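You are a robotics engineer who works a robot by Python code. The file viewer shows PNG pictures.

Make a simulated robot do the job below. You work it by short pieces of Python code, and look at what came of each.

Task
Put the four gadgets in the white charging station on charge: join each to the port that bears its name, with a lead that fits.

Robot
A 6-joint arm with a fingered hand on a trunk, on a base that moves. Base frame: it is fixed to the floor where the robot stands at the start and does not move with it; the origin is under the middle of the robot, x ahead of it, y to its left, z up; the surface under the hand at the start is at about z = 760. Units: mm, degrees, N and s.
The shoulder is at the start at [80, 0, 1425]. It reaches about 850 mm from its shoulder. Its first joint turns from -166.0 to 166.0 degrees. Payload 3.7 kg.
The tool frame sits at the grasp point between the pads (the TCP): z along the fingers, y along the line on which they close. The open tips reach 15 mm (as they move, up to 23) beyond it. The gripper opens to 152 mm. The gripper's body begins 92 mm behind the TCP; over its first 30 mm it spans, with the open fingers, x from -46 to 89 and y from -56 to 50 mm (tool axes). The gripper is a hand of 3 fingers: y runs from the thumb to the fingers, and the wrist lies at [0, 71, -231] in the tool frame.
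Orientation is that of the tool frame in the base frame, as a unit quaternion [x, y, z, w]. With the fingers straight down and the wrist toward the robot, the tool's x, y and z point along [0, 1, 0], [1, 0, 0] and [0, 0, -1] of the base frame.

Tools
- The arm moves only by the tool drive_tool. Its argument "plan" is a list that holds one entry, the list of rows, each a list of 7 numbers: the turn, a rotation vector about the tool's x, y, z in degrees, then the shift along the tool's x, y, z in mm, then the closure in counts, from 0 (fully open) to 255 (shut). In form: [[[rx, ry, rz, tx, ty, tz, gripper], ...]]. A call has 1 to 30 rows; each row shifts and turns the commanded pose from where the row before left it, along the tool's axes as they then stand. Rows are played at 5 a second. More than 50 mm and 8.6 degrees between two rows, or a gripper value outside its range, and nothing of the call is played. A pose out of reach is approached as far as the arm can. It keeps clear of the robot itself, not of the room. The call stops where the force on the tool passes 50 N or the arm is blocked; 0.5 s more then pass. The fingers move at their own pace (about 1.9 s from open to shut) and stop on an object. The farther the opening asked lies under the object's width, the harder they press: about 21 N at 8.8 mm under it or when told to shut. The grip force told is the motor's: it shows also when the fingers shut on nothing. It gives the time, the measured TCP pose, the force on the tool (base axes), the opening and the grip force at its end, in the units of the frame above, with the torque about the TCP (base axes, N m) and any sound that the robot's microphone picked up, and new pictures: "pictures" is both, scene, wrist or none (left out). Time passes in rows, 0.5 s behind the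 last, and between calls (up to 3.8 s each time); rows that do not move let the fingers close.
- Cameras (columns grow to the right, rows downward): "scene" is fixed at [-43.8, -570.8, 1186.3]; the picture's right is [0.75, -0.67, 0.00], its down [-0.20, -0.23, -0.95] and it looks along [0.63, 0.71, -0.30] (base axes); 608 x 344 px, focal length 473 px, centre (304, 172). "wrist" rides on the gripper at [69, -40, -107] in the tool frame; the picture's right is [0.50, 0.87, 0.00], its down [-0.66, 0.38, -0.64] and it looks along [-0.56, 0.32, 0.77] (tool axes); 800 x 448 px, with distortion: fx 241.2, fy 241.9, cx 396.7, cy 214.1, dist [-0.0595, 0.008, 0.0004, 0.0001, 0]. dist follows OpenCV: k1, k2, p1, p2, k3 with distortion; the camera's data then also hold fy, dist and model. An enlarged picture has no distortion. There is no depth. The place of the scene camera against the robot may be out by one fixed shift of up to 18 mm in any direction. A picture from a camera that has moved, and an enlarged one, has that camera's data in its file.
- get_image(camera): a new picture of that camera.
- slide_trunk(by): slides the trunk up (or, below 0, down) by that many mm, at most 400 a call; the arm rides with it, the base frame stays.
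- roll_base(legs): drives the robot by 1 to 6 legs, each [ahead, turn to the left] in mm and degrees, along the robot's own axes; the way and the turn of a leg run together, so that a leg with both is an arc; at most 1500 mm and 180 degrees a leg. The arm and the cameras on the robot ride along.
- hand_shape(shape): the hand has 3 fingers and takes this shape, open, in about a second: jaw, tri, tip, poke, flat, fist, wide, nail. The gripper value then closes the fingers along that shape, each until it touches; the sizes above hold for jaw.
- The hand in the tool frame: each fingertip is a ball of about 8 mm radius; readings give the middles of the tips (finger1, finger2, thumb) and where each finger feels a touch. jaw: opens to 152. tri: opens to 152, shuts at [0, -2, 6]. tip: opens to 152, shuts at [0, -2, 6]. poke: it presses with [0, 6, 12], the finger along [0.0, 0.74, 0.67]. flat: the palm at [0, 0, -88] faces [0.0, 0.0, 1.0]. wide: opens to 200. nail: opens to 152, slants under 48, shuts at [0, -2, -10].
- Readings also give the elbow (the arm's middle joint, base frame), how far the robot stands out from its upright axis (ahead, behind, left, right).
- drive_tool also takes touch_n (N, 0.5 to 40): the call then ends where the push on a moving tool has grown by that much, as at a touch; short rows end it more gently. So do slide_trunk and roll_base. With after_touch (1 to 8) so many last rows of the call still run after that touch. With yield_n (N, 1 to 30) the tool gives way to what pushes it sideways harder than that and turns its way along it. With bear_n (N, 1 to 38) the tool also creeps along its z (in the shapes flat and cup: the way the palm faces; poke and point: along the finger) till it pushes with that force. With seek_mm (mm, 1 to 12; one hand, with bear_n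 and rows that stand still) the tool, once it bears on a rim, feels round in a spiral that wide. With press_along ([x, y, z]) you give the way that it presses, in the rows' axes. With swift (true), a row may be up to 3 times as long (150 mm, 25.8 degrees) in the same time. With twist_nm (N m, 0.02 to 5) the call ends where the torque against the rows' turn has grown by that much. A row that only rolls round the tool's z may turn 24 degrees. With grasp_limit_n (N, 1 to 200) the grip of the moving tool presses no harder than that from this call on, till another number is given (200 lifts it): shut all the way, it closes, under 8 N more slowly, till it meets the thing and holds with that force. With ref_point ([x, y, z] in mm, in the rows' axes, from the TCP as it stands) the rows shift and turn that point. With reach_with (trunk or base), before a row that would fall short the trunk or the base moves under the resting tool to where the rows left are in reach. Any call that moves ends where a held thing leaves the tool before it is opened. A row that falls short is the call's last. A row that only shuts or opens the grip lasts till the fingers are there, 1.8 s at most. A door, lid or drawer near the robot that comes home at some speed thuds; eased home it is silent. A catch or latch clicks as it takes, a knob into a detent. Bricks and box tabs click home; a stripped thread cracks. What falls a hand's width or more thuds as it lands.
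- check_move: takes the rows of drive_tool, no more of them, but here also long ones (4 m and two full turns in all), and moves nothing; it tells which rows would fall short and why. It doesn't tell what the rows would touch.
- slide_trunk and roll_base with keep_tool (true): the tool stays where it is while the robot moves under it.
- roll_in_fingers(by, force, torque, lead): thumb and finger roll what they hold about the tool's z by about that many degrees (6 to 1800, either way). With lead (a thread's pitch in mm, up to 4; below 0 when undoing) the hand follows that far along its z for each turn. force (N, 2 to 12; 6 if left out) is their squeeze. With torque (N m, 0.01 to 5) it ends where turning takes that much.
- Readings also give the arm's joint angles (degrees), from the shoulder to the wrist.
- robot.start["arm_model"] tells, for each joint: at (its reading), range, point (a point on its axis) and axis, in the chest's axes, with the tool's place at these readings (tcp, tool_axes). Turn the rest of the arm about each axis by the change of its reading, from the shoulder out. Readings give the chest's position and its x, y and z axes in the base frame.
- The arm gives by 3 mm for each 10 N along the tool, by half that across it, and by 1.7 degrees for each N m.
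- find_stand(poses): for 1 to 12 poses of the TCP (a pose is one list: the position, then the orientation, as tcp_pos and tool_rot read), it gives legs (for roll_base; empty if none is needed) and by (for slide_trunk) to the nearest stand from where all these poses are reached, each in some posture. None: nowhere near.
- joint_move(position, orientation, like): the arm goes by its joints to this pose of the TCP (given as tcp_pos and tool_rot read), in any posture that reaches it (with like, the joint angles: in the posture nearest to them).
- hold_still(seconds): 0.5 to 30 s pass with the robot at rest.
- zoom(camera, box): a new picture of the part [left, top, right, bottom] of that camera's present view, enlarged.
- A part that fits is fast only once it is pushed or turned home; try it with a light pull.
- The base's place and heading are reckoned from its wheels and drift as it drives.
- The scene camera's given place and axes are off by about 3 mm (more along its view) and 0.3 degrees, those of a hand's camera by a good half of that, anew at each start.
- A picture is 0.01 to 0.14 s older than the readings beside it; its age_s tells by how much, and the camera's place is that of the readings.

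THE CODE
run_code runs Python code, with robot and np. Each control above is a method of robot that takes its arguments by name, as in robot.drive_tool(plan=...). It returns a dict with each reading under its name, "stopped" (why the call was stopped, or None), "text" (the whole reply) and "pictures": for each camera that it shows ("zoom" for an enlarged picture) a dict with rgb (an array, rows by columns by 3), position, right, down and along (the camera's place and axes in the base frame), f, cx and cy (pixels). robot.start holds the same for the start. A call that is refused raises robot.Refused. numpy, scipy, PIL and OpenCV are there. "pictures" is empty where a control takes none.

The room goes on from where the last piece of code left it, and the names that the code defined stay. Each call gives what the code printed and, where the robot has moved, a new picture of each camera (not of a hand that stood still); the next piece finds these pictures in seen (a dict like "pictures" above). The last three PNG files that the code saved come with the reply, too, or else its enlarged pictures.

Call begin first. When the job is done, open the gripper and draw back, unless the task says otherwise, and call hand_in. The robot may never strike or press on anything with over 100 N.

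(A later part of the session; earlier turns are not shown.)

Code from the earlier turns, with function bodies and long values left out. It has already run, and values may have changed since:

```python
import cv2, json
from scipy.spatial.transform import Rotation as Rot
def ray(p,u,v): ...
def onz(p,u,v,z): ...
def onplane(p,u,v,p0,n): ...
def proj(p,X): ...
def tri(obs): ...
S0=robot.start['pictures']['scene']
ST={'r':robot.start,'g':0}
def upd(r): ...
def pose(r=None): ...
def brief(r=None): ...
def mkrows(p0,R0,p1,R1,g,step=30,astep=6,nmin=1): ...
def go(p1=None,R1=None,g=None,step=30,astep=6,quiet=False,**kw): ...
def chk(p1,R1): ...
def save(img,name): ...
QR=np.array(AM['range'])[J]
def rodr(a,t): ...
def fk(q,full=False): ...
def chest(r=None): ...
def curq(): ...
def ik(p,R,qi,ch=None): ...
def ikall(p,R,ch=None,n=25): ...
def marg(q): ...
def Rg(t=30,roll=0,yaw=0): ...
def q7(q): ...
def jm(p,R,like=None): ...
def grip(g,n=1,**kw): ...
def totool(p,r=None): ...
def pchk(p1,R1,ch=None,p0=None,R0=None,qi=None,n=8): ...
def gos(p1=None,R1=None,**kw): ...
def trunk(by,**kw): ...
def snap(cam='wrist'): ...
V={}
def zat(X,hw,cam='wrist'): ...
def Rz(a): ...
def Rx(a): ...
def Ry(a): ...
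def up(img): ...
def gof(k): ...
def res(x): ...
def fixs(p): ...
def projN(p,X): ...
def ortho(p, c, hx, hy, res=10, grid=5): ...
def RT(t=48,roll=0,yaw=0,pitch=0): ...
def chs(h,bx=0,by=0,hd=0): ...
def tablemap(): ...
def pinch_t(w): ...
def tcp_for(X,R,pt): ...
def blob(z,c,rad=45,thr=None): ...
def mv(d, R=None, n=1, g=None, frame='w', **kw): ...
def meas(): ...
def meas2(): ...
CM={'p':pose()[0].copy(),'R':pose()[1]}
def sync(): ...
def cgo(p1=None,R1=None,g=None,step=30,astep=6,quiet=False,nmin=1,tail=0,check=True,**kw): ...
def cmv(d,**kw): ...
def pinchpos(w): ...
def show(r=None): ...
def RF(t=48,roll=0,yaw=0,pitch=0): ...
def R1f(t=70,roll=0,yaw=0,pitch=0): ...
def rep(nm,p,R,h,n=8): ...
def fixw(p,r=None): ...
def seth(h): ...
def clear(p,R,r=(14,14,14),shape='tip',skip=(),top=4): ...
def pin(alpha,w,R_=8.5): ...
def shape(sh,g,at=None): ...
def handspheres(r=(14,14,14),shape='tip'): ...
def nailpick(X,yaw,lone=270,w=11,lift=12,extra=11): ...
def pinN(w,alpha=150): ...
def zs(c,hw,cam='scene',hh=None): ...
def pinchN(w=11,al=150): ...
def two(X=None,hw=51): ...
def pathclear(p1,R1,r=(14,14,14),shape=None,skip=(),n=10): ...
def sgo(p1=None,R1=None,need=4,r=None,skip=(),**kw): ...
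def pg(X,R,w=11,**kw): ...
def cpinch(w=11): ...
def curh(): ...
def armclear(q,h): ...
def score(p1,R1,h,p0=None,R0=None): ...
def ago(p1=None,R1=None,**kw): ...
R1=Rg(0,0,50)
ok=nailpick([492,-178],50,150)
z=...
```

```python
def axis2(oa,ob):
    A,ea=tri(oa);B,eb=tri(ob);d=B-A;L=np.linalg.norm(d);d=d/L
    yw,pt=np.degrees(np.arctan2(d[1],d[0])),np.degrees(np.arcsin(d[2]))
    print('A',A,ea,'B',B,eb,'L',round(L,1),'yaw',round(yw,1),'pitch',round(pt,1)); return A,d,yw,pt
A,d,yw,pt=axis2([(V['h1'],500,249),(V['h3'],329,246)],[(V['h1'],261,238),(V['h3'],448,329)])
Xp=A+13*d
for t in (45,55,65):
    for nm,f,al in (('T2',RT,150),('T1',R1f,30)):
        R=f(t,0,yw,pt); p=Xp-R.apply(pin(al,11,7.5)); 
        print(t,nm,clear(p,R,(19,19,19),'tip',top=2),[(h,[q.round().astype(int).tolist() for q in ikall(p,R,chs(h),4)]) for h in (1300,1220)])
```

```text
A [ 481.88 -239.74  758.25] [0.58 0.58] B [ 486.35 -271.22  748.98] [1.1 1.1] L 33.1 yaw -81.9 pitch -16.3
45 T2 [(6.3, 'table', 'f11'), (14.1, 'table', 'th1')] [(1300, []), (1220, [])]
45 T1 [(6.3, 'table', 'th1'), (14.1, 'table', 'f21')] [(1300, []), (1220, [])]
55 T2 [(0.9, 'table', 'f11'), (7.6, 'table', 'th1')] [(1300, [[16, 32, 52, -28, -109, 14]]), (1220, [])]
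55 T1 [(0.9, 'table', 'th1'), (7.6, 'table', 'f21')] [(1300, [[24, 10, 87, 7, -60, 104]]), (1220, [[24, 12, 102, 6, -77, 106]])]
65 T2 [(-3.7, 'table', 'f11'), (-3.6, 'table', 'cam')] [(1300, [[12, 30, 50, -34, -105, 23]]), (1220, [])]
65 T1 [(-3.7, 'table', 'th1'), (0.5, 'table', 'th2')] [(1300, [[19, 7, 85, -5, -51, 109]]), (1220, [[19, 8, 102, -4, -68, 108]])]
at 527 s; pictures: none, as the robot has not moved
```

```python
def jpath(qb,r=(20,20,20),shape='tip',h=None):
    qa=curq(); cp,cR=chest(); out=[]
    for s_ in np.linspace(0,1,13):
        q=qa+(np.array(qb)-qa)*s_; a,B=fk(q); out.append((clear(a+cp,Rot.from_matrix(B),r,shape,top=1)[0],round(armclear(q,cp[2])),(a+cp).round().tolist()))
    return min(out),min(o[1] for o in out),min(o[2][2] for o in out)
def jgo(p,R,qi,need=25):
    q,e=ik(p,R,qi); assert e<.5 and marg(q)>1,(q,e)
    c=jpath(q); print('jpath',q.round(),c); assert c[0][0][0]>need and c[1]>10
    r=upd(robot.joint_move(position=[float(x) for x in p],orientation=R.as_quat().tolist(),like=q7(q))); sync()
    if r['stopped']: print(r['stopped'])
    return r
ago([490,-255,815],Rg(12,0,-35))
Rgp=R1f(50,0,yw,pt); pgp=Xp-Rgp.apply(pin(30,11,7.5)); print(pgp,curh(),curq())
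jgo(pgp+[10,-10,110],Rgp,[24,10,95,7,-70,104]); brief()
```

```text
[ 484.04 -254.97  763.77] 1308.9 [ 22.4  26.2  76.  -41.8 -98.1 -80.5]
jpath [ 27.  17. 101.  11. -84. 106.] (((41.6, 'table', 'f10'), 152, [492.0, -255.0, 814.0]), 152, 814.0)
t 532.2 stop: None | p [ 494.2 -265.5  872.9] | F [-0.4, 0.2, -0.1] T [-0.01, 0.0, 0.01] | w 35.2 gf 0.1 | q [27.3, 17.1, 0.0, 100.8, 11.2, -84.2, 106.5]
    {'fingertips': [[21.3, 12.3, -9.6], [-22.1, 13.2, -10.0], [0.3, -26.5, -10.0]]}
at 532 s; pictures: scene, wrist
```

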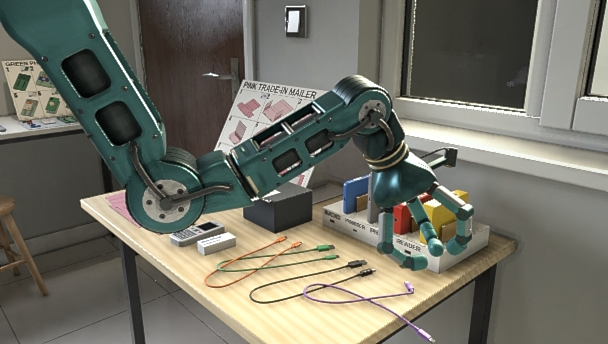

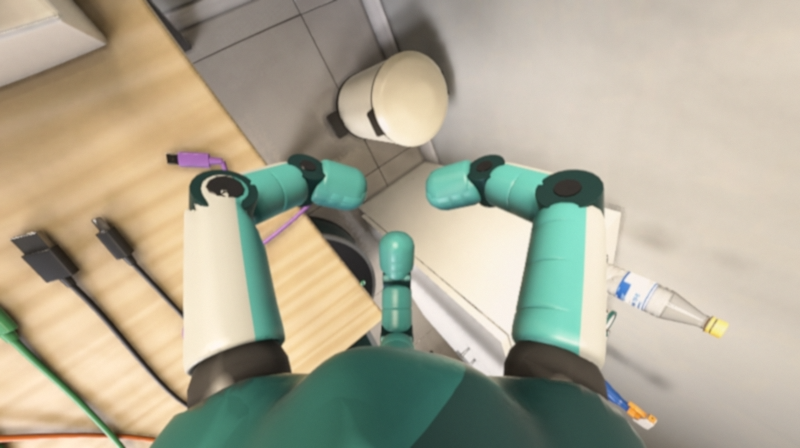

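```python
shape('tip',208)
nrm=Rz(yw).apply(Ry(-pt).apply([0,0,1.])); print(nrm)
ago(pgp+nrm*20,Rgp,tail=2)
CAMP=np.array([69.,-40,-107]); 
def wtool(z):
    q=dict(z); q['position']=CAMP.copy(); q['right']=np.array([.5,.8660,0]); q['down']=np.array([-.6634,.3830,-.6428]); q['along']=np.array([-.5567,.3214,.7660]); return q
def wworld(z,p=None,R=None):
    if p is None: p,R=CM['p'],CM['R']
    q=wtool(z); q['position']=p+R.apply(q['position'])
    for k in('right','down','along'): q[k]=R.apply(q[k])
    return q
V['h4']=zs([397,175],80,'wrist'); V['h5']=fixs(zs([418,315],51))
print({k:totool(V['h4'])[k] for k in('position','right','down','along')})
```

```text
[ 0.04 -0.28  0.96]
{'position': array([  68.11,  -39.76, -107.98]), 'right': array([0.5 , 0.87, 0.  ]), 'down': array([-0.66,  0.38, -0.64]), 'along': array([-0.56,  0.32,  0.77])}
at 538 s; pictures: scene, wrist, 662_zoom.png, 663_zoom.png
```

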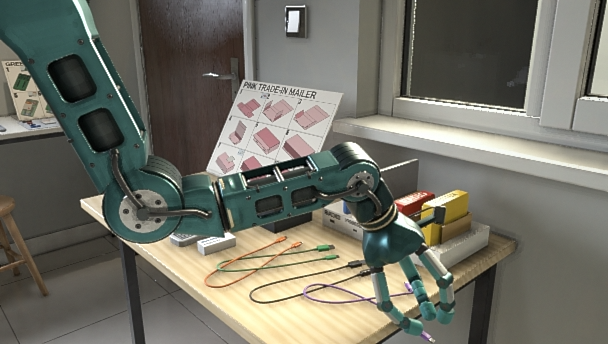

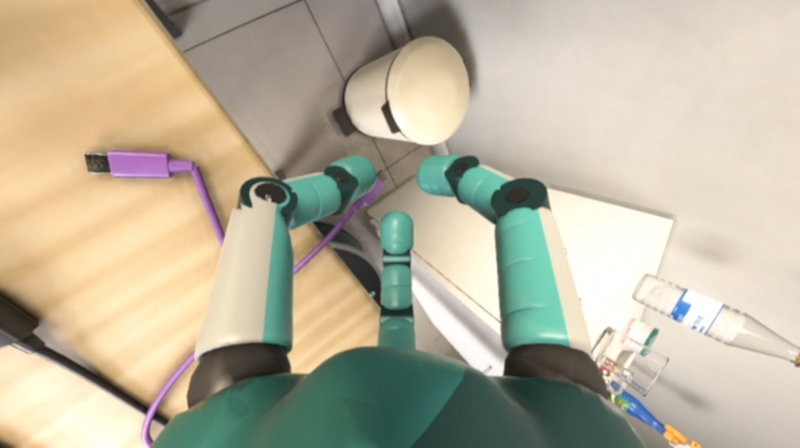

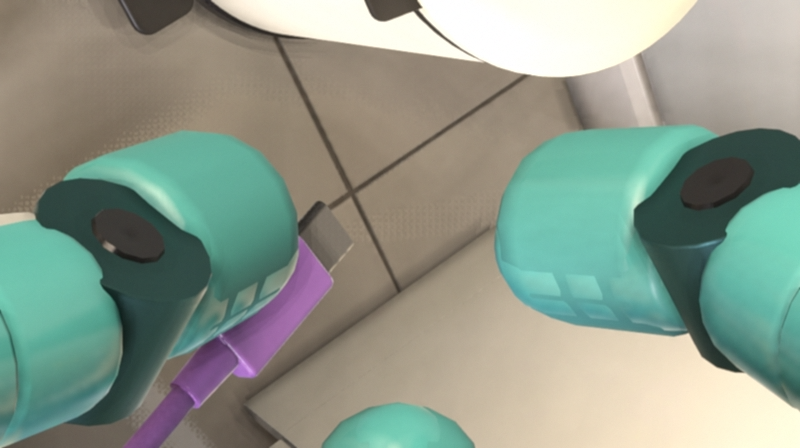

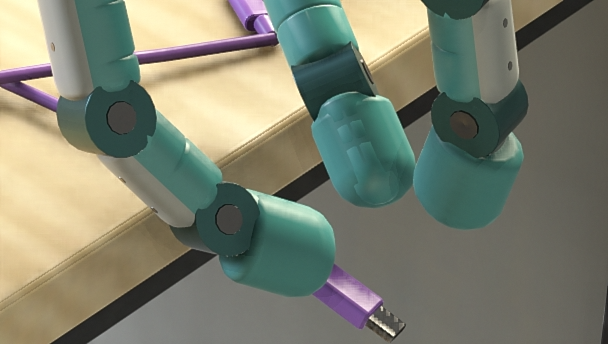

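```python
DIM={'C':dict(L=18,W=11,H=6,r=2,ml=6.7,mw=8.3,mh=2.5,cl=9,c0=2.75,c1=2.4),'A':dict(L=22,W=15,H=8,r=1.5,ml=12,mw=12,mh=4.5,cl=9,c0=2.75,c1=2.4),'B':dict(L=22,W=10,H=10,r=3,ml=9,mw=5.5,mh=5.5,cl=9,c0=2.9,c1=2.4)}
def rrect(w,h,r,n=4):
    pts=[]
    for k,(sx,sy) in enumerate(((1,1),(-1,1),(-1,-1),(1,-1))):
        for a in np.linspace(0,np.pi/2,n)+k*np.pi/2: pts.append((sx*(w/2-r)+r*np.cos(a),sy*(h/2-r)+r*np.sin(a)))
    return np.array(pts)
def parts(k):
    D=DIM[k]; f=lambda x,s_: np.c_[np.full(len(s_),x),s_]
    b=rrect(D['W'],D['H'],D['r']); m=rrect(D['mw'],D['mh'],{'C':1.0,'A':.2,'B':2.7}[k])
    return [(f(0,b),f(D['L'],b)),(f(D['L'],m),f(D['L']+D['ml'],m)),(f(-D['cl'],rrect(2*D['c1'],2*D['c1'],D['c1'])),f(0,rrect(2*D['c0'],2*D['c0'],D['c0'])))]
def wire(z,k,O,Rp,img=None,col=(255,255,0)):
    img=z['rgb'].copy() if img is None else img
    for a,b in parts(k):
        ua=projN(z,Rp.apply(a)+O); ub=projN(z,Rp.apply(b)+O)
        hull=cv2.convexHull((np.vstack([ua,ub])*16).astype(np.int32))
        cv2.polylines(img,[hull],True,col,1,cv2.LINE_AA,4)
        for u in(ua,ub):
            for p_ in u: cv2.circle(img,tuple((p_*16).astype(int)),12,(255,0,0),-1,cv2.LINE_AA,4)
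    return img
def Rplug(yaw,pitch,roll=0): return Rz(yaw)*Ry(-pitch)*Rx(roll)
W4=wworld(V['h4'])
A2,d2,yw2,pt2=axis2([(W4,184,396),(V['h3'],329,246)],[(W4,337,223),(V['h5'],400,329)])
A3,d3,yw3,pt3=axis2([(W4,184,396),(V['h1'],500,249)],[(W4,337,223),(V['h1'],261,238)])
save(wire(W4,'C',A+9*d,Rplug(yw,pt)),'a.png'); print(CM['p'],pose()[0])
```

```text
A [ 482.97 -240.07  757.99] [0.36 0.36] B [ 487.34 -271.55  749.46] [0.06 0.06] L 32.9 yaw -82.1 pitch -15.0
A [ 482.42 -239.87  756.75] [0.66 0.66] B [ 486.39 -271.44  747.47] [0.69 0.69] L 33.1 yaw -82.8 pitch -16.3
[ 484.83 -260.52  782.97] [ 484.9 -259.3  783.4]
at 538 s; pictures: a.png
```

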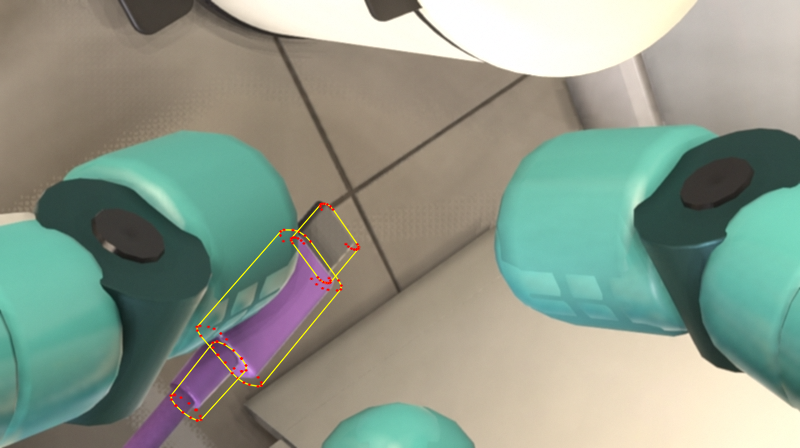

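```python
A=(A2+A3+A)/3; d=Rplug(-82.3,-16).apply([1,0,0]); yw,pt=-82.3,-16
def pinT(al,w): return pin(al,w,7.5)+[0,0,1]
Rgp=R1f(50,0,yw,pt); pgp=A+13.5*d-Rgp.apply(pinT(30,11))
print(clear(pgp,Rgp,(20,20,20),'tip'))
sgo(pgp+nrm*10,Rgp,g=211,step=3,need=0)
sgo(pgp,Rgp,step=1.5,need=-3,touch_n=3,tail=2); show()
V['h6']=zs([397,175],67,'wrist'); V['h7']=fixs(zs([418,315],51))
W=wworld(V['h6']); save(np.hstack([V['h6']['rgb'],wire(W,'C',A+9*d,Rplug(yw,pt))]),'a.png'); save(V['h7']['rgb'],'b.png')
```

```text
[(3.5, 'table', 'th1'), (10.8, 'table', 'f21'), (12.1, 'table', 'th2'), (12.9, 'table', 'f22')]
z [483.8, -254.1, 764.8] F [0.48, 0.16, -0.05] w 26.0 gf 0.1 tips [[18.8, 11.3, 5.7], [-19.4, 10.5, 5.9], [-0.4, -21.2, 6.6]] touch None
at 541 s; pictures: scene, wrist, a.png, b.png
```

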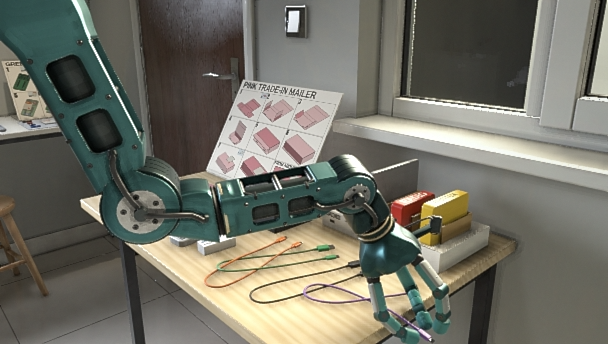

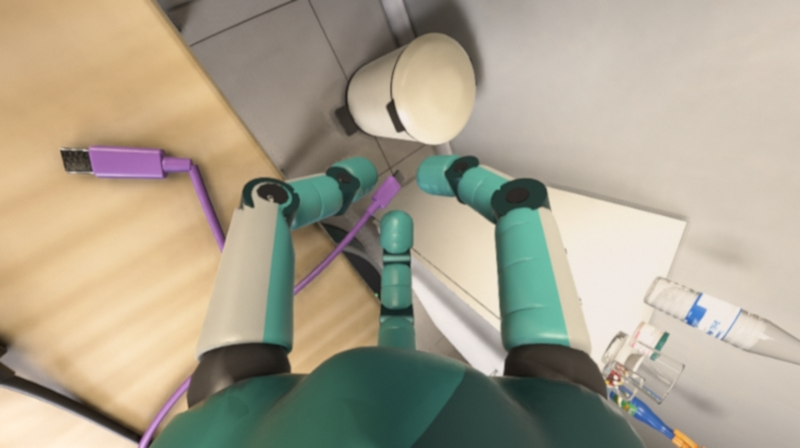

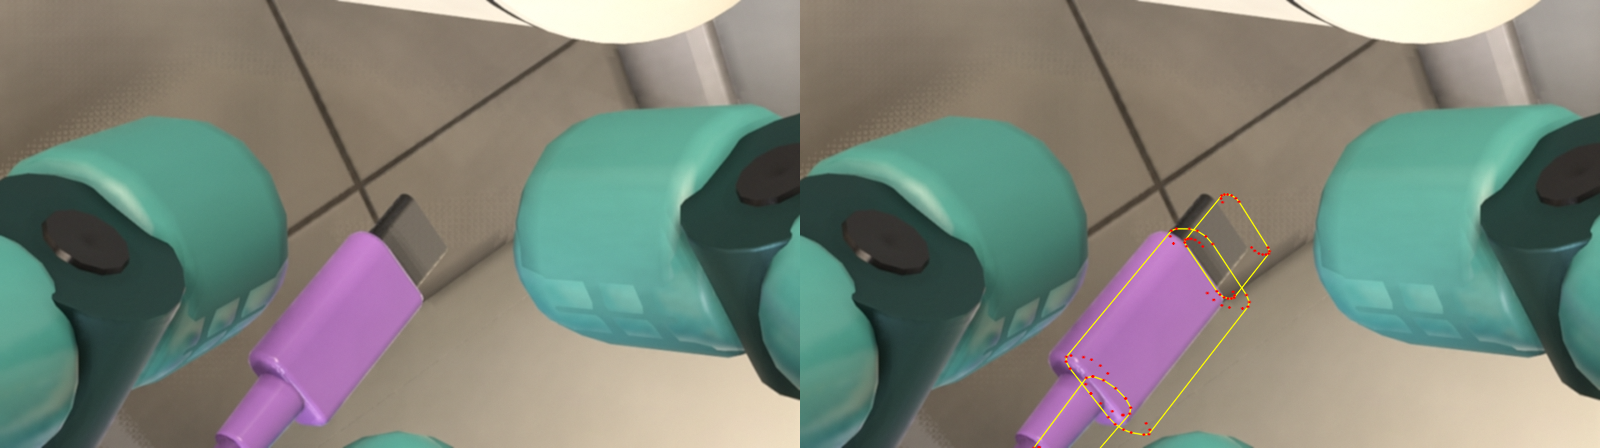

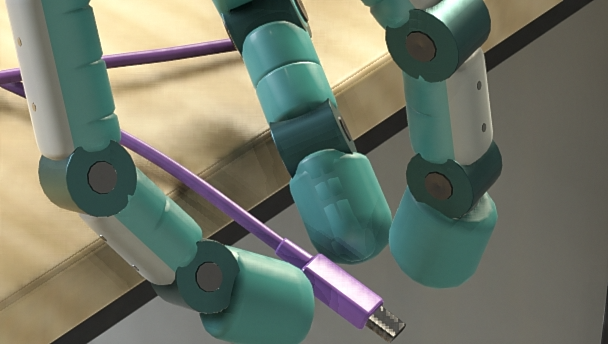

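```python
def tipsov(z,p,R,r,zc=6,rad=8.2,img=None):
    img=z['rgb'].copy() if img is None else img
    for a in (30,150,270):
        c=p+R.apply([r*np.cos(np.radians(a)),r*np.sin(np.radians(a)),zc]); u=proj(z,c); dep=(c-z['position'])@z['along']
        cv2.circle(img,tuple((u*16).astype(int)),int(16*z['f']*rad/dep),(255,255,0),1,cv2.LINE_AA,4); cv2.circle(img,tuple(u.astype(int)),2,(255,0,0),-1)
    return img
zz=zs([397,200],80,'wrist')
save(tipsov(wtool(zz),np.zeros(3),Rot.identity(),21.5),'a.png')
im=tipsov(V['h7'],CM['p'],CM['R'],21.5); save(wire(V['h7'],'C',A+9*d,Rplug(yw,pt),im),'b.png')
```

```text
at 541 s; pictures: a.png, b.png
```

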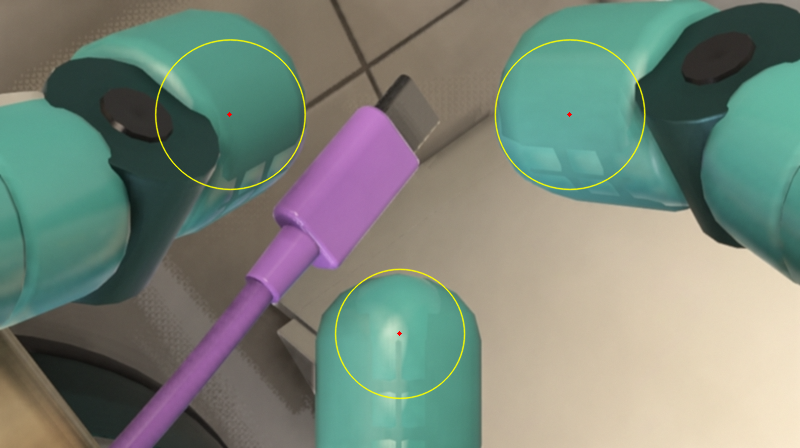

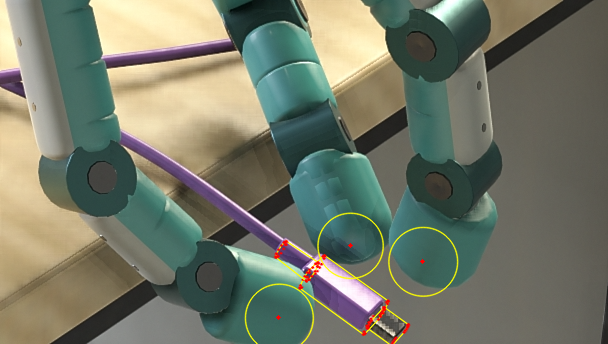

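```python
Wd=wworld(V['h6']); Sd=V['h7']
M=np.array([Wd['right'],Wd['down'],Sd['right'],Sd['down']]); e=np.array([-2.1,-.2,1,2.7]); dx=np.linalg.lstsq(M,e,rcond=None)[0]; print(dx,M@dx-e,Rplug(yw,pt).inv().apply(dx))
cmv(dx,quiet=True,tail=2); grip(218,3); show()
ims=[zs([397,185],67,'wrist')['rgb']]; ims2=[zs([418,315],51)['rgb']]
grip(255,4,grasp_limit_n=6); show(); ims.append(zs([397,185],67,'wrist')['rgb']); ims2.append(zs([418,315],51)['rgb'])
save(np.hstack(ims),'a.png'); save(np.hstack(ims2),'b.png')
```

```text
[ 0.58  0.46 -2.83] [ 0.14 -0.87 -0.86 -0.21] [ 0.42  0.64 -2.82]
z [484.5, -253.5, 761.8] F [-0.14, 0.11, -0.15] w 22.4 gf 0.1 tips [[15.8, 9.4, 6.7], [-16.2, 8.9, 5.3], [-0.3, -19.1, 5.8]] touch None 
z [484.5, -253.5, 761.8] F [-0.13, -0.03, -0.08] w 7.9 gf 5.4 tips [[2.8, 1.9, 3.9], [-12.3, 6.8, 4.9], [-0.7, -10.3, 6.4]] touch [None, [-9.8, 0.8, 7.1], [-3.2, -6.0, 6.4]]
at 544 s; pictures: scene, wrist, a.png, b.png
```

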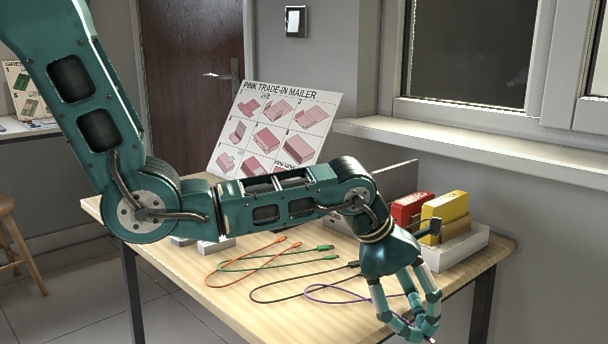

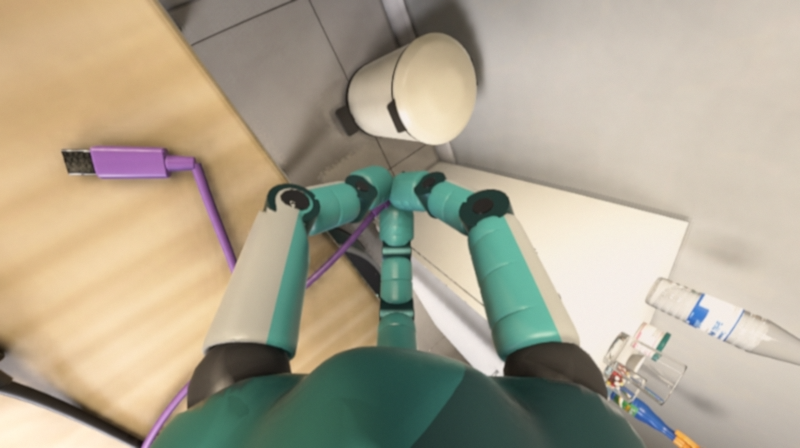

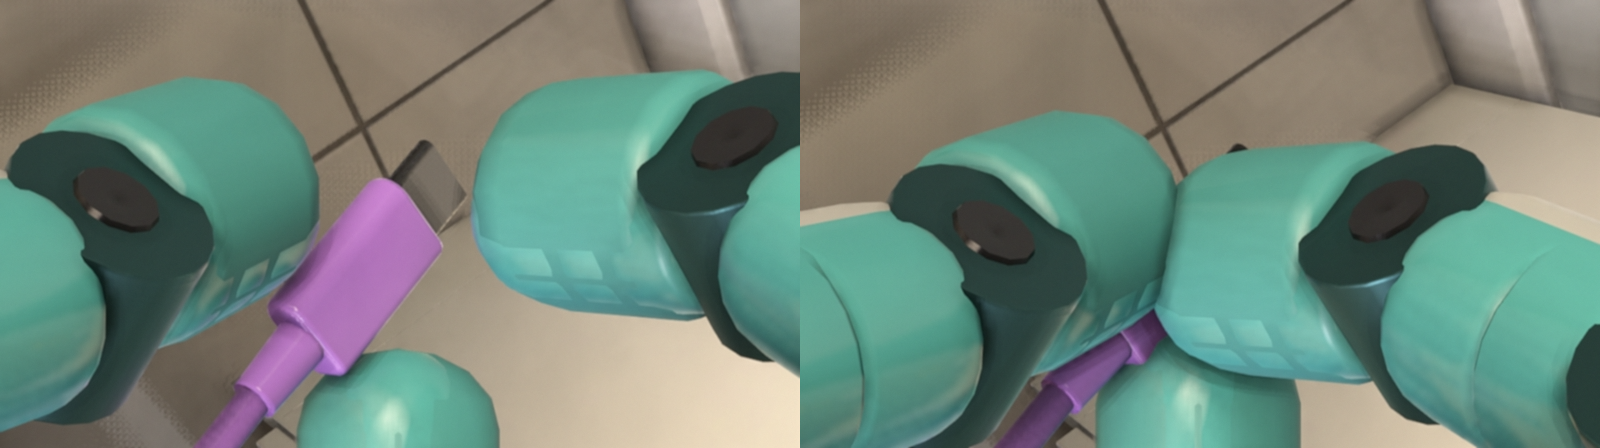

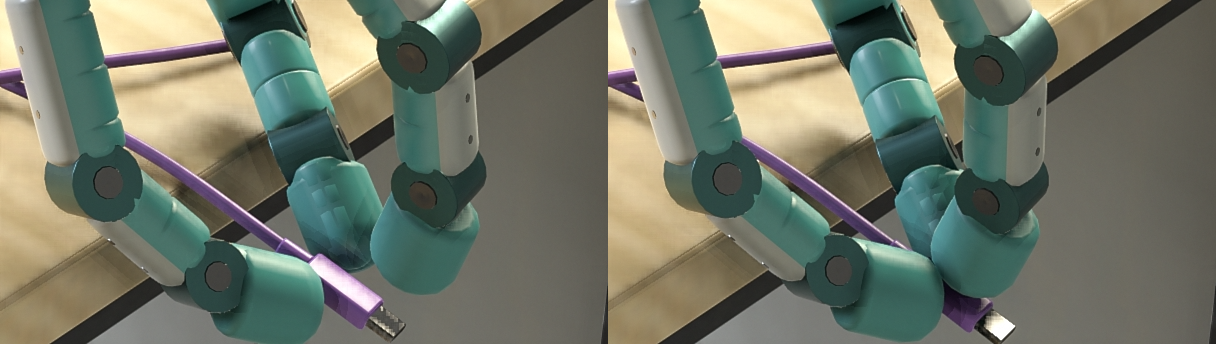

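```python
grip(255,6,grasp_limit_n=14); show()
ago(CM['p']+[5,5,35],step=6); show()
ago([540,-200,820],R1f(50,0,-50),step=8,astep=4,tail=2); show()
V['i1']=zs([397,195],45,'wrist'); V['i2']=fixs(zs(proj(fixs(S0),CM['p']+CM['R'].apply([0,0,12])),51))
```

```text
z [484.5, -253.5, 761.8] F [-0.1, -0.31, 0.23] w 0.3 gf 3.8 tips [[4.5, 2.5, 7.1], [-9.2, 4.8, 7.2], [-0.3, -9.2, 7.9]] touch None stopped in row 4: the held thing left the tool; the commanded pose is now the measured one
z [490.3, -247.8, 797.7] F [-0.6, -0.6, 0.4] w 0.3 gf 14.3 tips [[4.7, 3.0, 5.7], [-6.0, 3.7, 5.3], [0.2, -6.6, 7.2]] touch None 
z [538.8, -198.3, 820.3] F [-0.21, 0.42, 0.16] w 0.3 gf 14.4 tips [[4.7, 3.0, 5.7], [-6.0, 3.7, 5.3], [0.2, -6.6, 7.2]] touch None
at 550 s; pictures: scene, wrist, 682_zoom.png, 683_zoom.png
```

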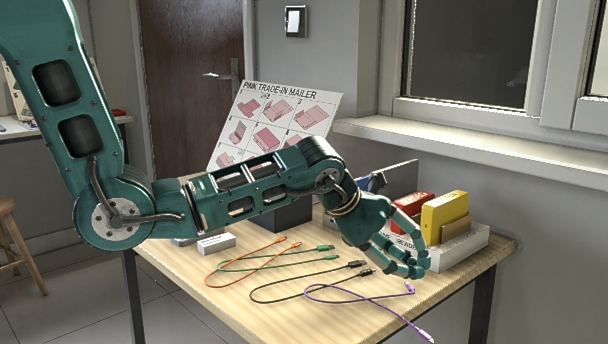

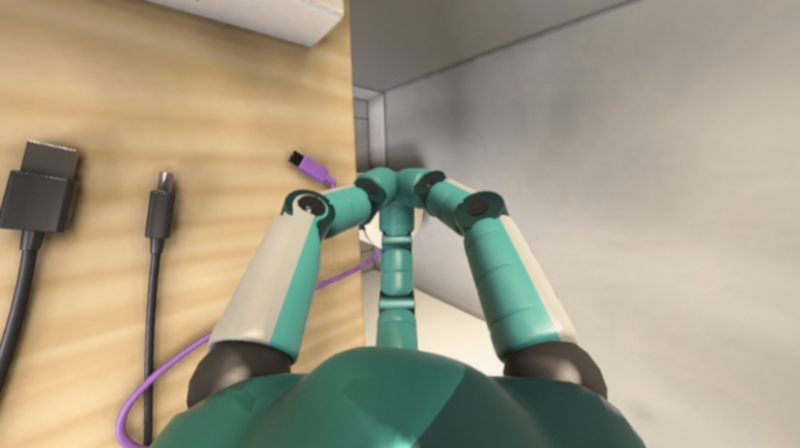

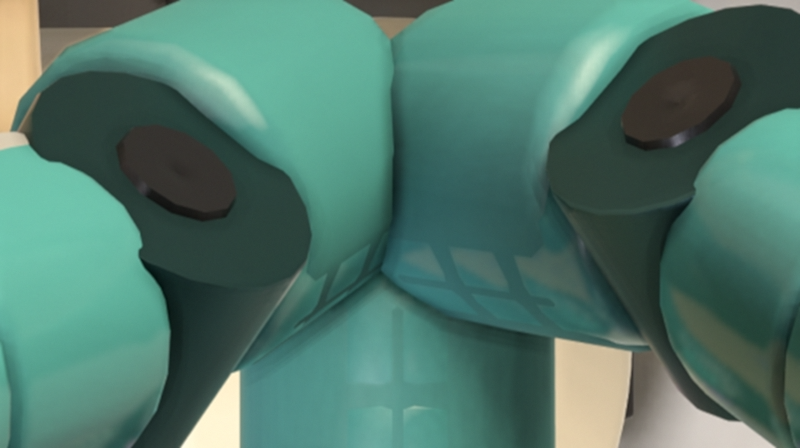

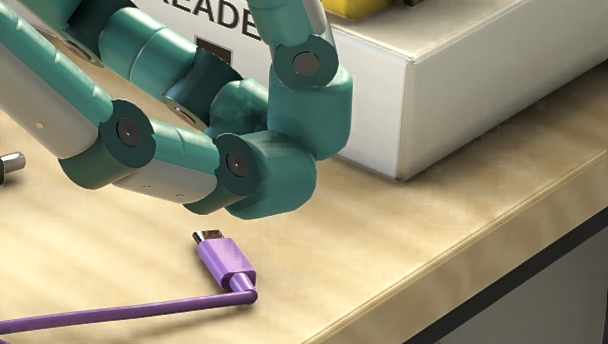

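```python
grip(208,3,grasp_limit_n=200)
Xp=A+13.5*d
for t in (50,55):
  for dy in (0,10):
    R=RT(t,0,yw+dy,pt); p=Xp-R.apply(pinT(150,11))
    print(t,dy,clear(p,R,(20,20,20),'tip',top=2))
    for h in (1270,1300,1330):
        print('    ',h,[(lambda q,e:(q.round().astype(int).tolist(),round(e)))(*ik(p+[0,0,dz],R,[16,32,52,-28,-109,14],chs(h))) for dz in (0,25)])
```

```text
50 0 [(3.5, 'table', 'f11'), (10.8, 'table', 'th1')]
     1270 [([18, 34, 56, -26, -115, 9], 8), ([18, 36, 54, -26, -115, 9], 26)]
     1300 [([18, 34, 51, -24, -110, 11], 0), ([18, 33, 56, -26, -115, 9], 4)]
     1330 [([18, 37, 38, -23, -102, 15], 0), ([18, 34, 49, -24, -109, 12], 0)]
50 10 [(0.8, 'table', 'f11'), (10.2, 'table', 'f10')]
     1270 [([18, 28, 67, -30, -115, -4], 2), ([18, 29, 68, -31, -115, -5], 20)]
     1300 [([18, 29, 60, -29, -109, 0], 0), ([18, 28, 66, -30, -115, -3], 0)]
     1330 [([18, 30, 50, -28, -102, 4], 0), ([18, 29, 58, -29, -108, 1], 0)]
55 0 [(0.7, 'table', 'f11'), (7.2, 'table', 'th1')]
     1270 [([16, 31, 59, -29, -115, 12], 2), ([16, 33, 59, -30, -115, 11], 21)]
     1300 [([16, 32, 51, -28, -109, 15], 0), ([16, 31, 59, -29, -115, 12], 0)]
     1330 [([16, 35, 39, -26, -100, 20], 0), ([16, 33, 50, -27, -108, 16], 0)]
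55 10 [(-2.0, 'table', 'f11'), (8.3, 'table', 'f12')]
     1270 [([16, 26, 69, -33, -114, 0], 0), ([16, 26, 72, -35, -115, -3], 12)]
     1300 [([16, 27, 61, -32, -108, 4], 0), ([16, 26, 68, -33, -113, 0], 0)]
     1330 [([16, 28, 51, -31, -101, 8], 0), ([16, 27, 60, -32, -107, 4], 0)]
at 553 s; pictures: scene, wrist
```

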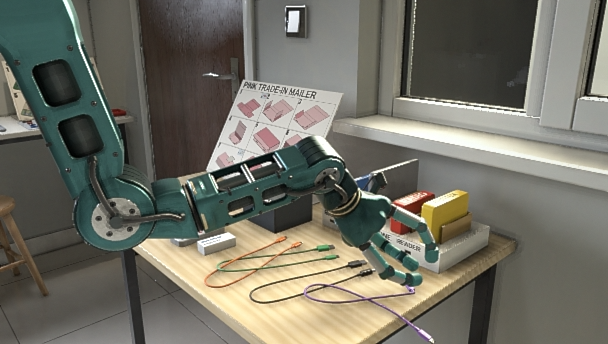

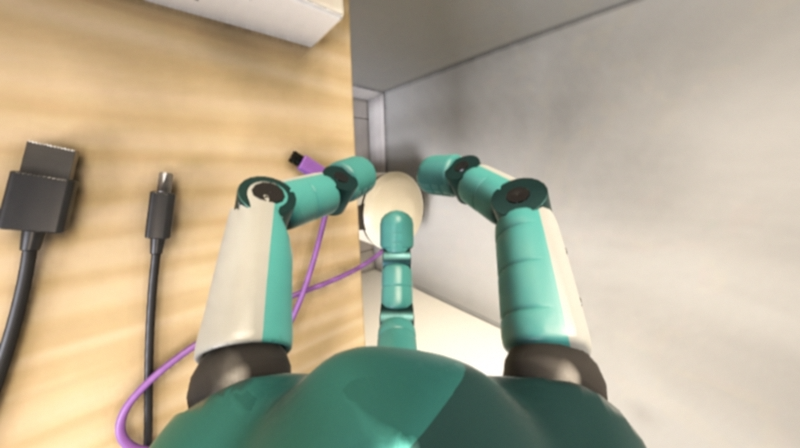

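```python
cmv([-20,0,25],quiet=True); seth(1345)
Rgp=RT(51,0,yw,pt); pgp=Xp-Rgp.apply(pinT(150,11))
jgo(pgp+[0,-5,48],Rgp,[18,34,55,-25,-113,11],need=20)
V['h1']=zat(Xp,67); V['h3']=fixs(zs([418,315],51))
```

```text
jpath [  18.   34.   51.  -26. -110.   11.] (((9.0, 'table', 'th1'), 147, [519.0, -243.0, 797.0]), 113, 796.0)
Traceback (most recent call last):
  File "code103", line 4, in <module>
    jgo(pgp+[0,-5,48],Rgp,[18,34,55,-25,-113,11],need=20)
    ~~~^^^^^^^^^^^^^^^^^^^^^^^^^^^^^^^^^^^^^^^^^^^^^^^^^^
  File "code95", line 9, in jgo
    c=jpath(q); print('jpath',q.round(),c); assert c[0][0][0]>need and c[1]>10
                                                   ^^^^^^^^^^^^^^^^^^^^^^^^^^^
AssertionError
at 555 s; pictures: scene, wrist
```

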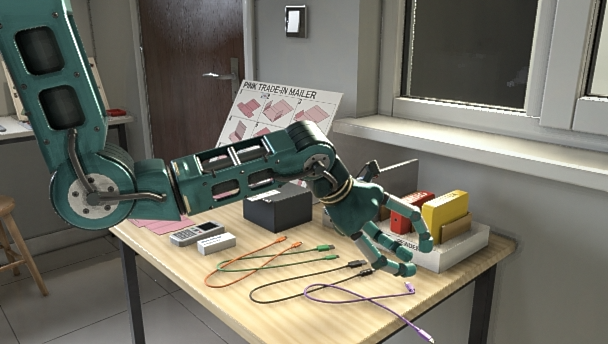

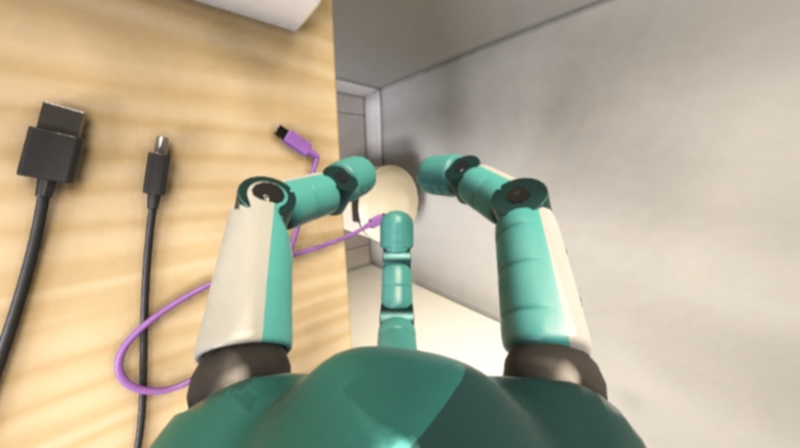

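```python
names=['sync','pose','brief','show','curq','curh','fk','ik','ikall','chs','marg','pchk','Rg','RT','R1f','RF','Rplug','cgo','cmv','sgo','ago','jgo','seth','grip','shape','nailpick','pg','cpinch','pinchN','pinN','pinT','pin','tcp_for','clear','pathclear','armclear','snap','zs','zat','fixs','wtool','wworld','totool','ray','onz','onplane','proj','projN','tri','axis2','ortho','tablemap','wire','tipsov','blob','two','save']
im,z=tablemap(); save(im,'map.png'); save(cv2.resize(snap('scene')['rgb'],None,fx=2,fy=2,interpolation=cv2.INTER_CUBIC),'sc.png'); save(snap('wrist')['rgb'],'w.png'); print(ST['r']['text'])
```

```text
clock: 555.4
tcp_pos: [519.4, -199.0, 846.8]
tool_rot: [0.893, -0.155, 0.324, 0.271]
wrist_force: [0.6, 0.2, -0.1]
wrist_torque: [-0.02, 0.0, 0.0]
grip_width: 28.4
grip_force: 0.1
shape: tip
fingertips: [[18.7, 10.1, 5.7], [-19.8, 11.3, 5.6], [0.3, -21.4, 6.0]]
joint angles: [22.5, 3.3, 0.0, 98.1, 20.8, -64.3, 69.1]
elbow: [130.7, -19.7, 1002.9]
trunk travel left (down, up): [-705.0, 135.0]
robot x, y, heading: [0.6, -2.8, 0.2]
stands out: [556.0, 268.0, 304.0, 304.0]
chest position: [-0.1, 1.8, 1343.4]
chest axes: [[1.0, 0.0, -0.0001], [0.0, 1.0, 0.0], [0.0001, 0.0, 1.0]]
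at 555 s; pictures: map.png, sc.png, w.png
```

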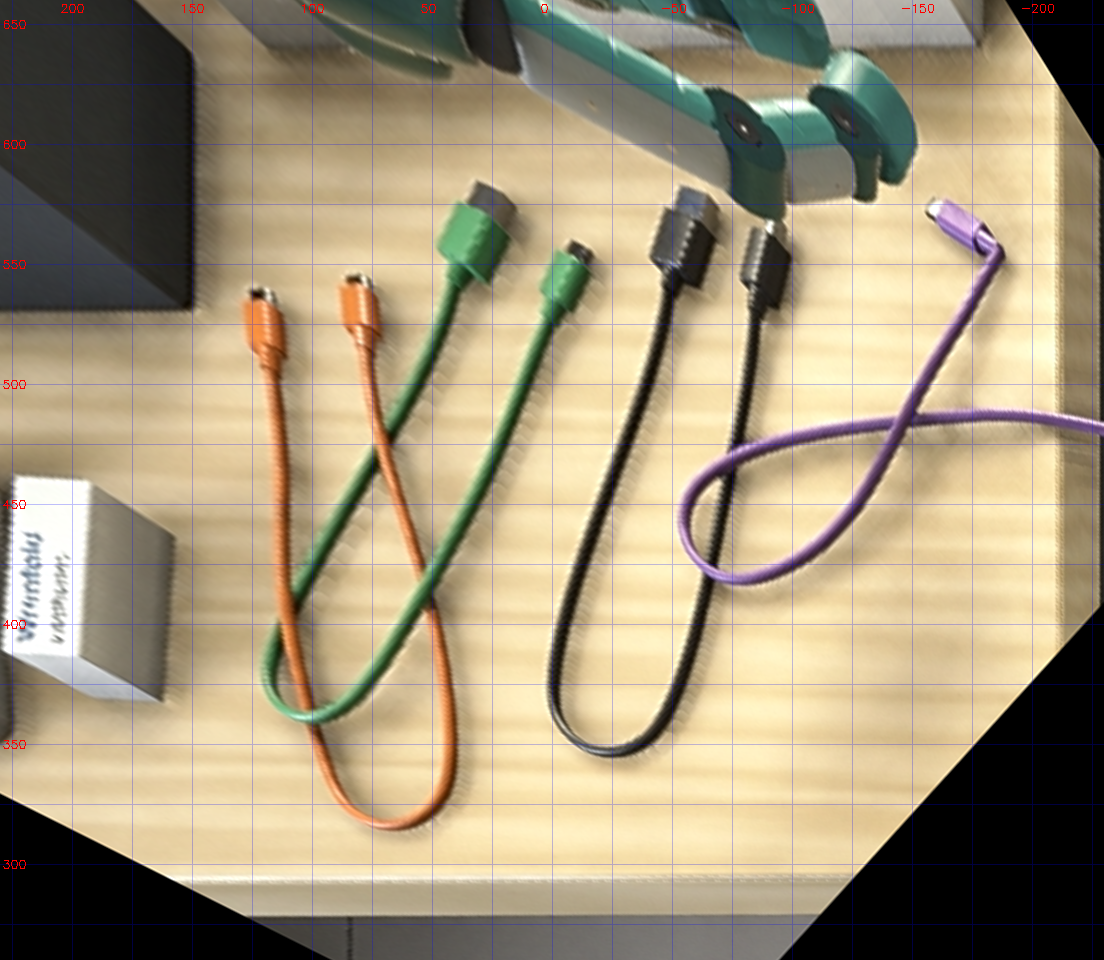

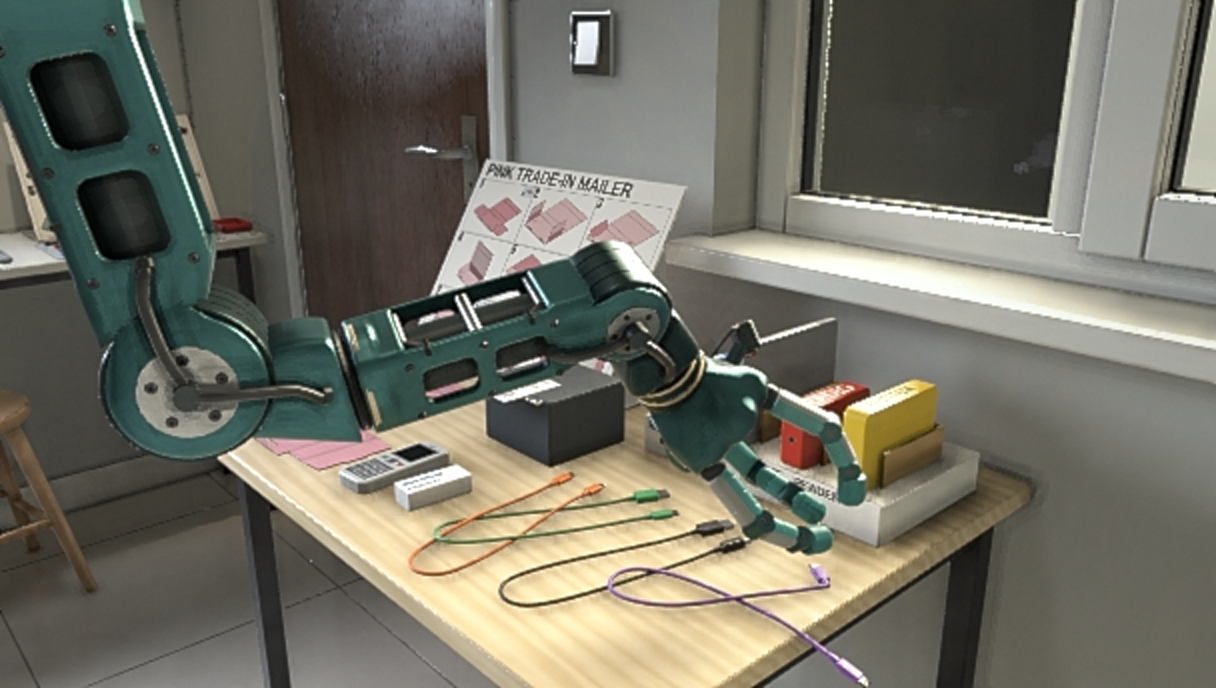

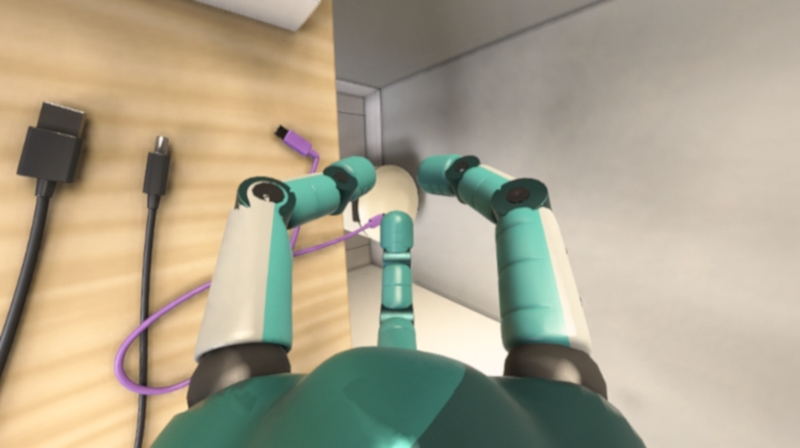

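```python
print(pgp,Rgp.as_quat(),A,d,yw,pt,Xp,nrm)
print(QR)
r=upd(robot.slide_trunk(by=80.)); sync(); brief()
q,e=ik(pgp+[0,-5,128],Rgp,[18,34,55,-25,-113,11]); print(q,e,jpath(q))
```

```text
[ 484.45 -254.87  763.98] [ 0.79  0.53 -0.13  0.27] [ 482.42 -239.89  757.66] [ 0.13 -0.95 -0.28] -82.3 -16 [ 484.16 -252.75  753.94] [ 0.04 -0.28  0.96]
[[-164.  164.]
 [ -66.  124.]
 [   2.  147.]
 [-164.  164.]
 [-115.   55.]
 [-172.  172.]]
t 557.0 stop: None | p [ 519.  -200.2  926. ] | F [0.2, -0.1, 0.0] T [0.0, 0.03, 0.0] | w 28.4 gf 0.0 | q [22.5, 3.2, 0.0, 97.8, 20.8, -64.0, 69.0]
    {'fingertips': [[18.7, 10.1, 5.7], [-19.8, 11.3, 5.6], [0.3, -21.4, 6.0]]}
[  18.26   33.51   51.07  -25.37 -110.18   11.38] 1.792729886606997e-13 (((89.0, 'table', 'th1'), 204, [519.0, -243.0, 877.0]), 181, 876.0)
at 557 s; pictures: scene, wrist
```

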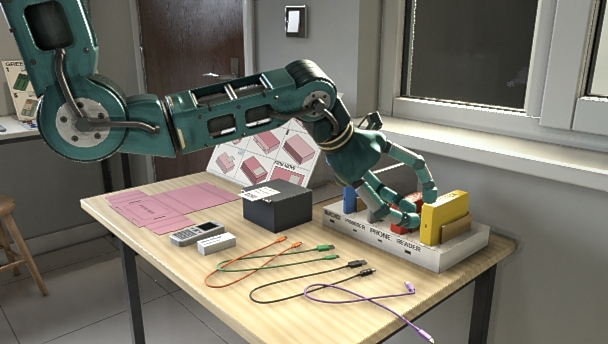

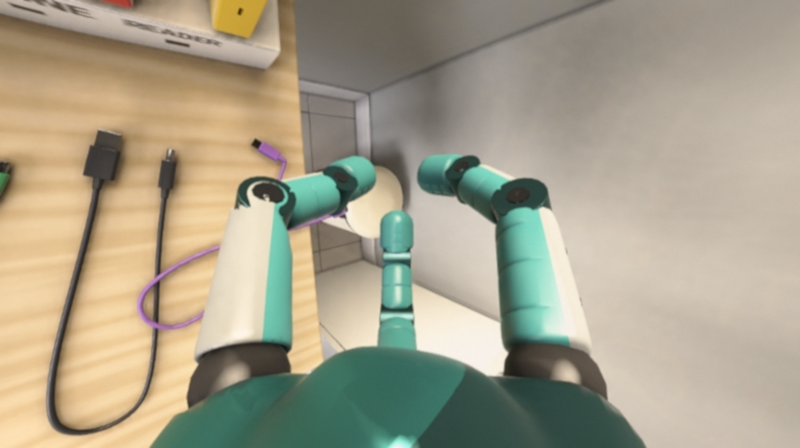

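```python
r=jgo(pgp+[0,-5,128],Rgp,[18,34,51,-25,-110,11]); brief()
c=clear(CM['p']-[0,0,88],CM['R'],(22,22,22)); print(c)
r=upd(robot.slide_trunk(by=-88.)); sync(); brief()
V['o1']=wworld(zat(A,90)); V['os']=fixs(zs(proj(fixs(S0),A),51))
save(V['o1']['rgb'],'a.png'); save(V['os']['rgb'],'b.png')
```

```text
jpath [  18.   34.   51.  -25. -110.   11.] (((89.0, 'table', 'th1'), 204, [519.0, -243.0, 877.0]), 181, 876.0)
t 558.9 stop: None | p [ 483.7 -259.8  893.2] | F [-0.3, -0.5, 0.8] T [-0.02, 0.03, -0.01] | w 28.4 gf 0.0 | q [18.3, 33.2, 0.0, 51.8, -25.7, -110.4, 10.8]
    {'fingertips': [[18.7, 10.1, 5.7], [-19.8, 11.3, 5.6], [0.3, -21.4, 6.0]]}
[(38.4, 'table', 'f11'), (40.0, 'table', 'f10'), (43.2, 'table', 'th1'), (45.0, 'table', 'th0')]
t 560.5 stop: None | p [ 484.4 -259.8  804. ] | F [0.1, 0.5, 0.4] T [-0.01, -0.02, -0.02] | w 28.4 gf 0.2 | q [18.2, 33.4, 0.0, 51.2, -25.6, -110.1, 11.3]
    {'fingertips': [[18.7, 10.1, 5.7], [-19.8, 11.3, 5.6], [0.3, -21.4, 6.0]]}
at 561 s; pictures: scene, wrist, a.png, b.png
```

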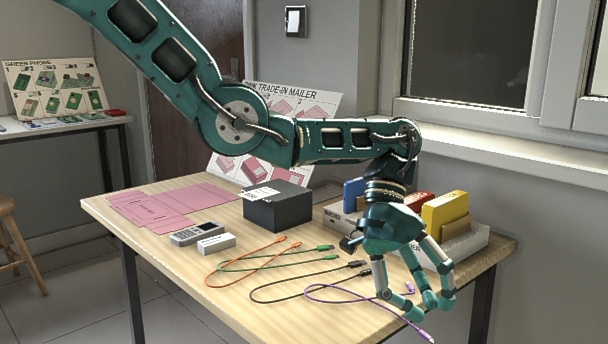

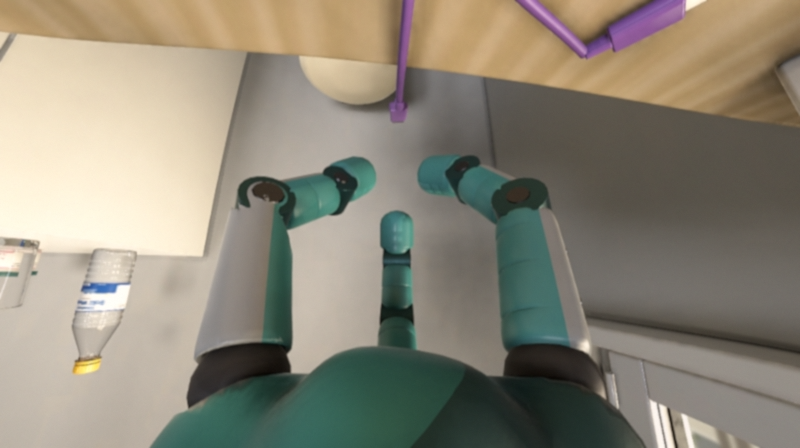

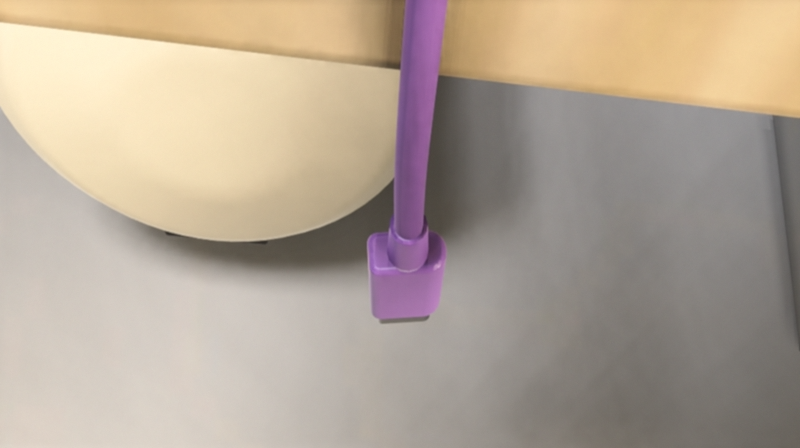

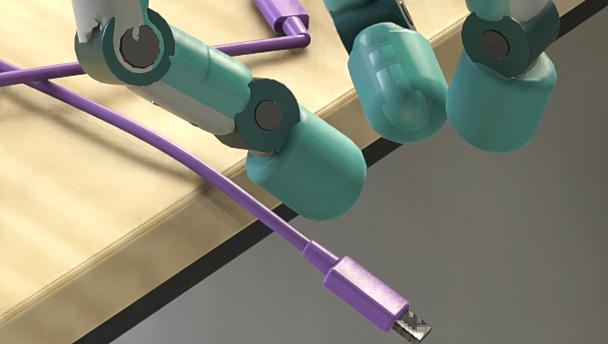

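```python
O=A+9*d; Rp=Rplug(yw,pt)
save(wire(V['o1'],'C',O,Rp),'a.png'); save(cv2.resize(wire(V['os'],'C',O,Rp),None,fx=1.5,fy=1.5),'b.png')
print(V['o1']['f'],V['o1']['cx'],V['o1']['cy'],V['os']['f'])
```

```text
1017.7 398.3 710.4 2816.9
at 561 s; pictures: a.png, b.png
```

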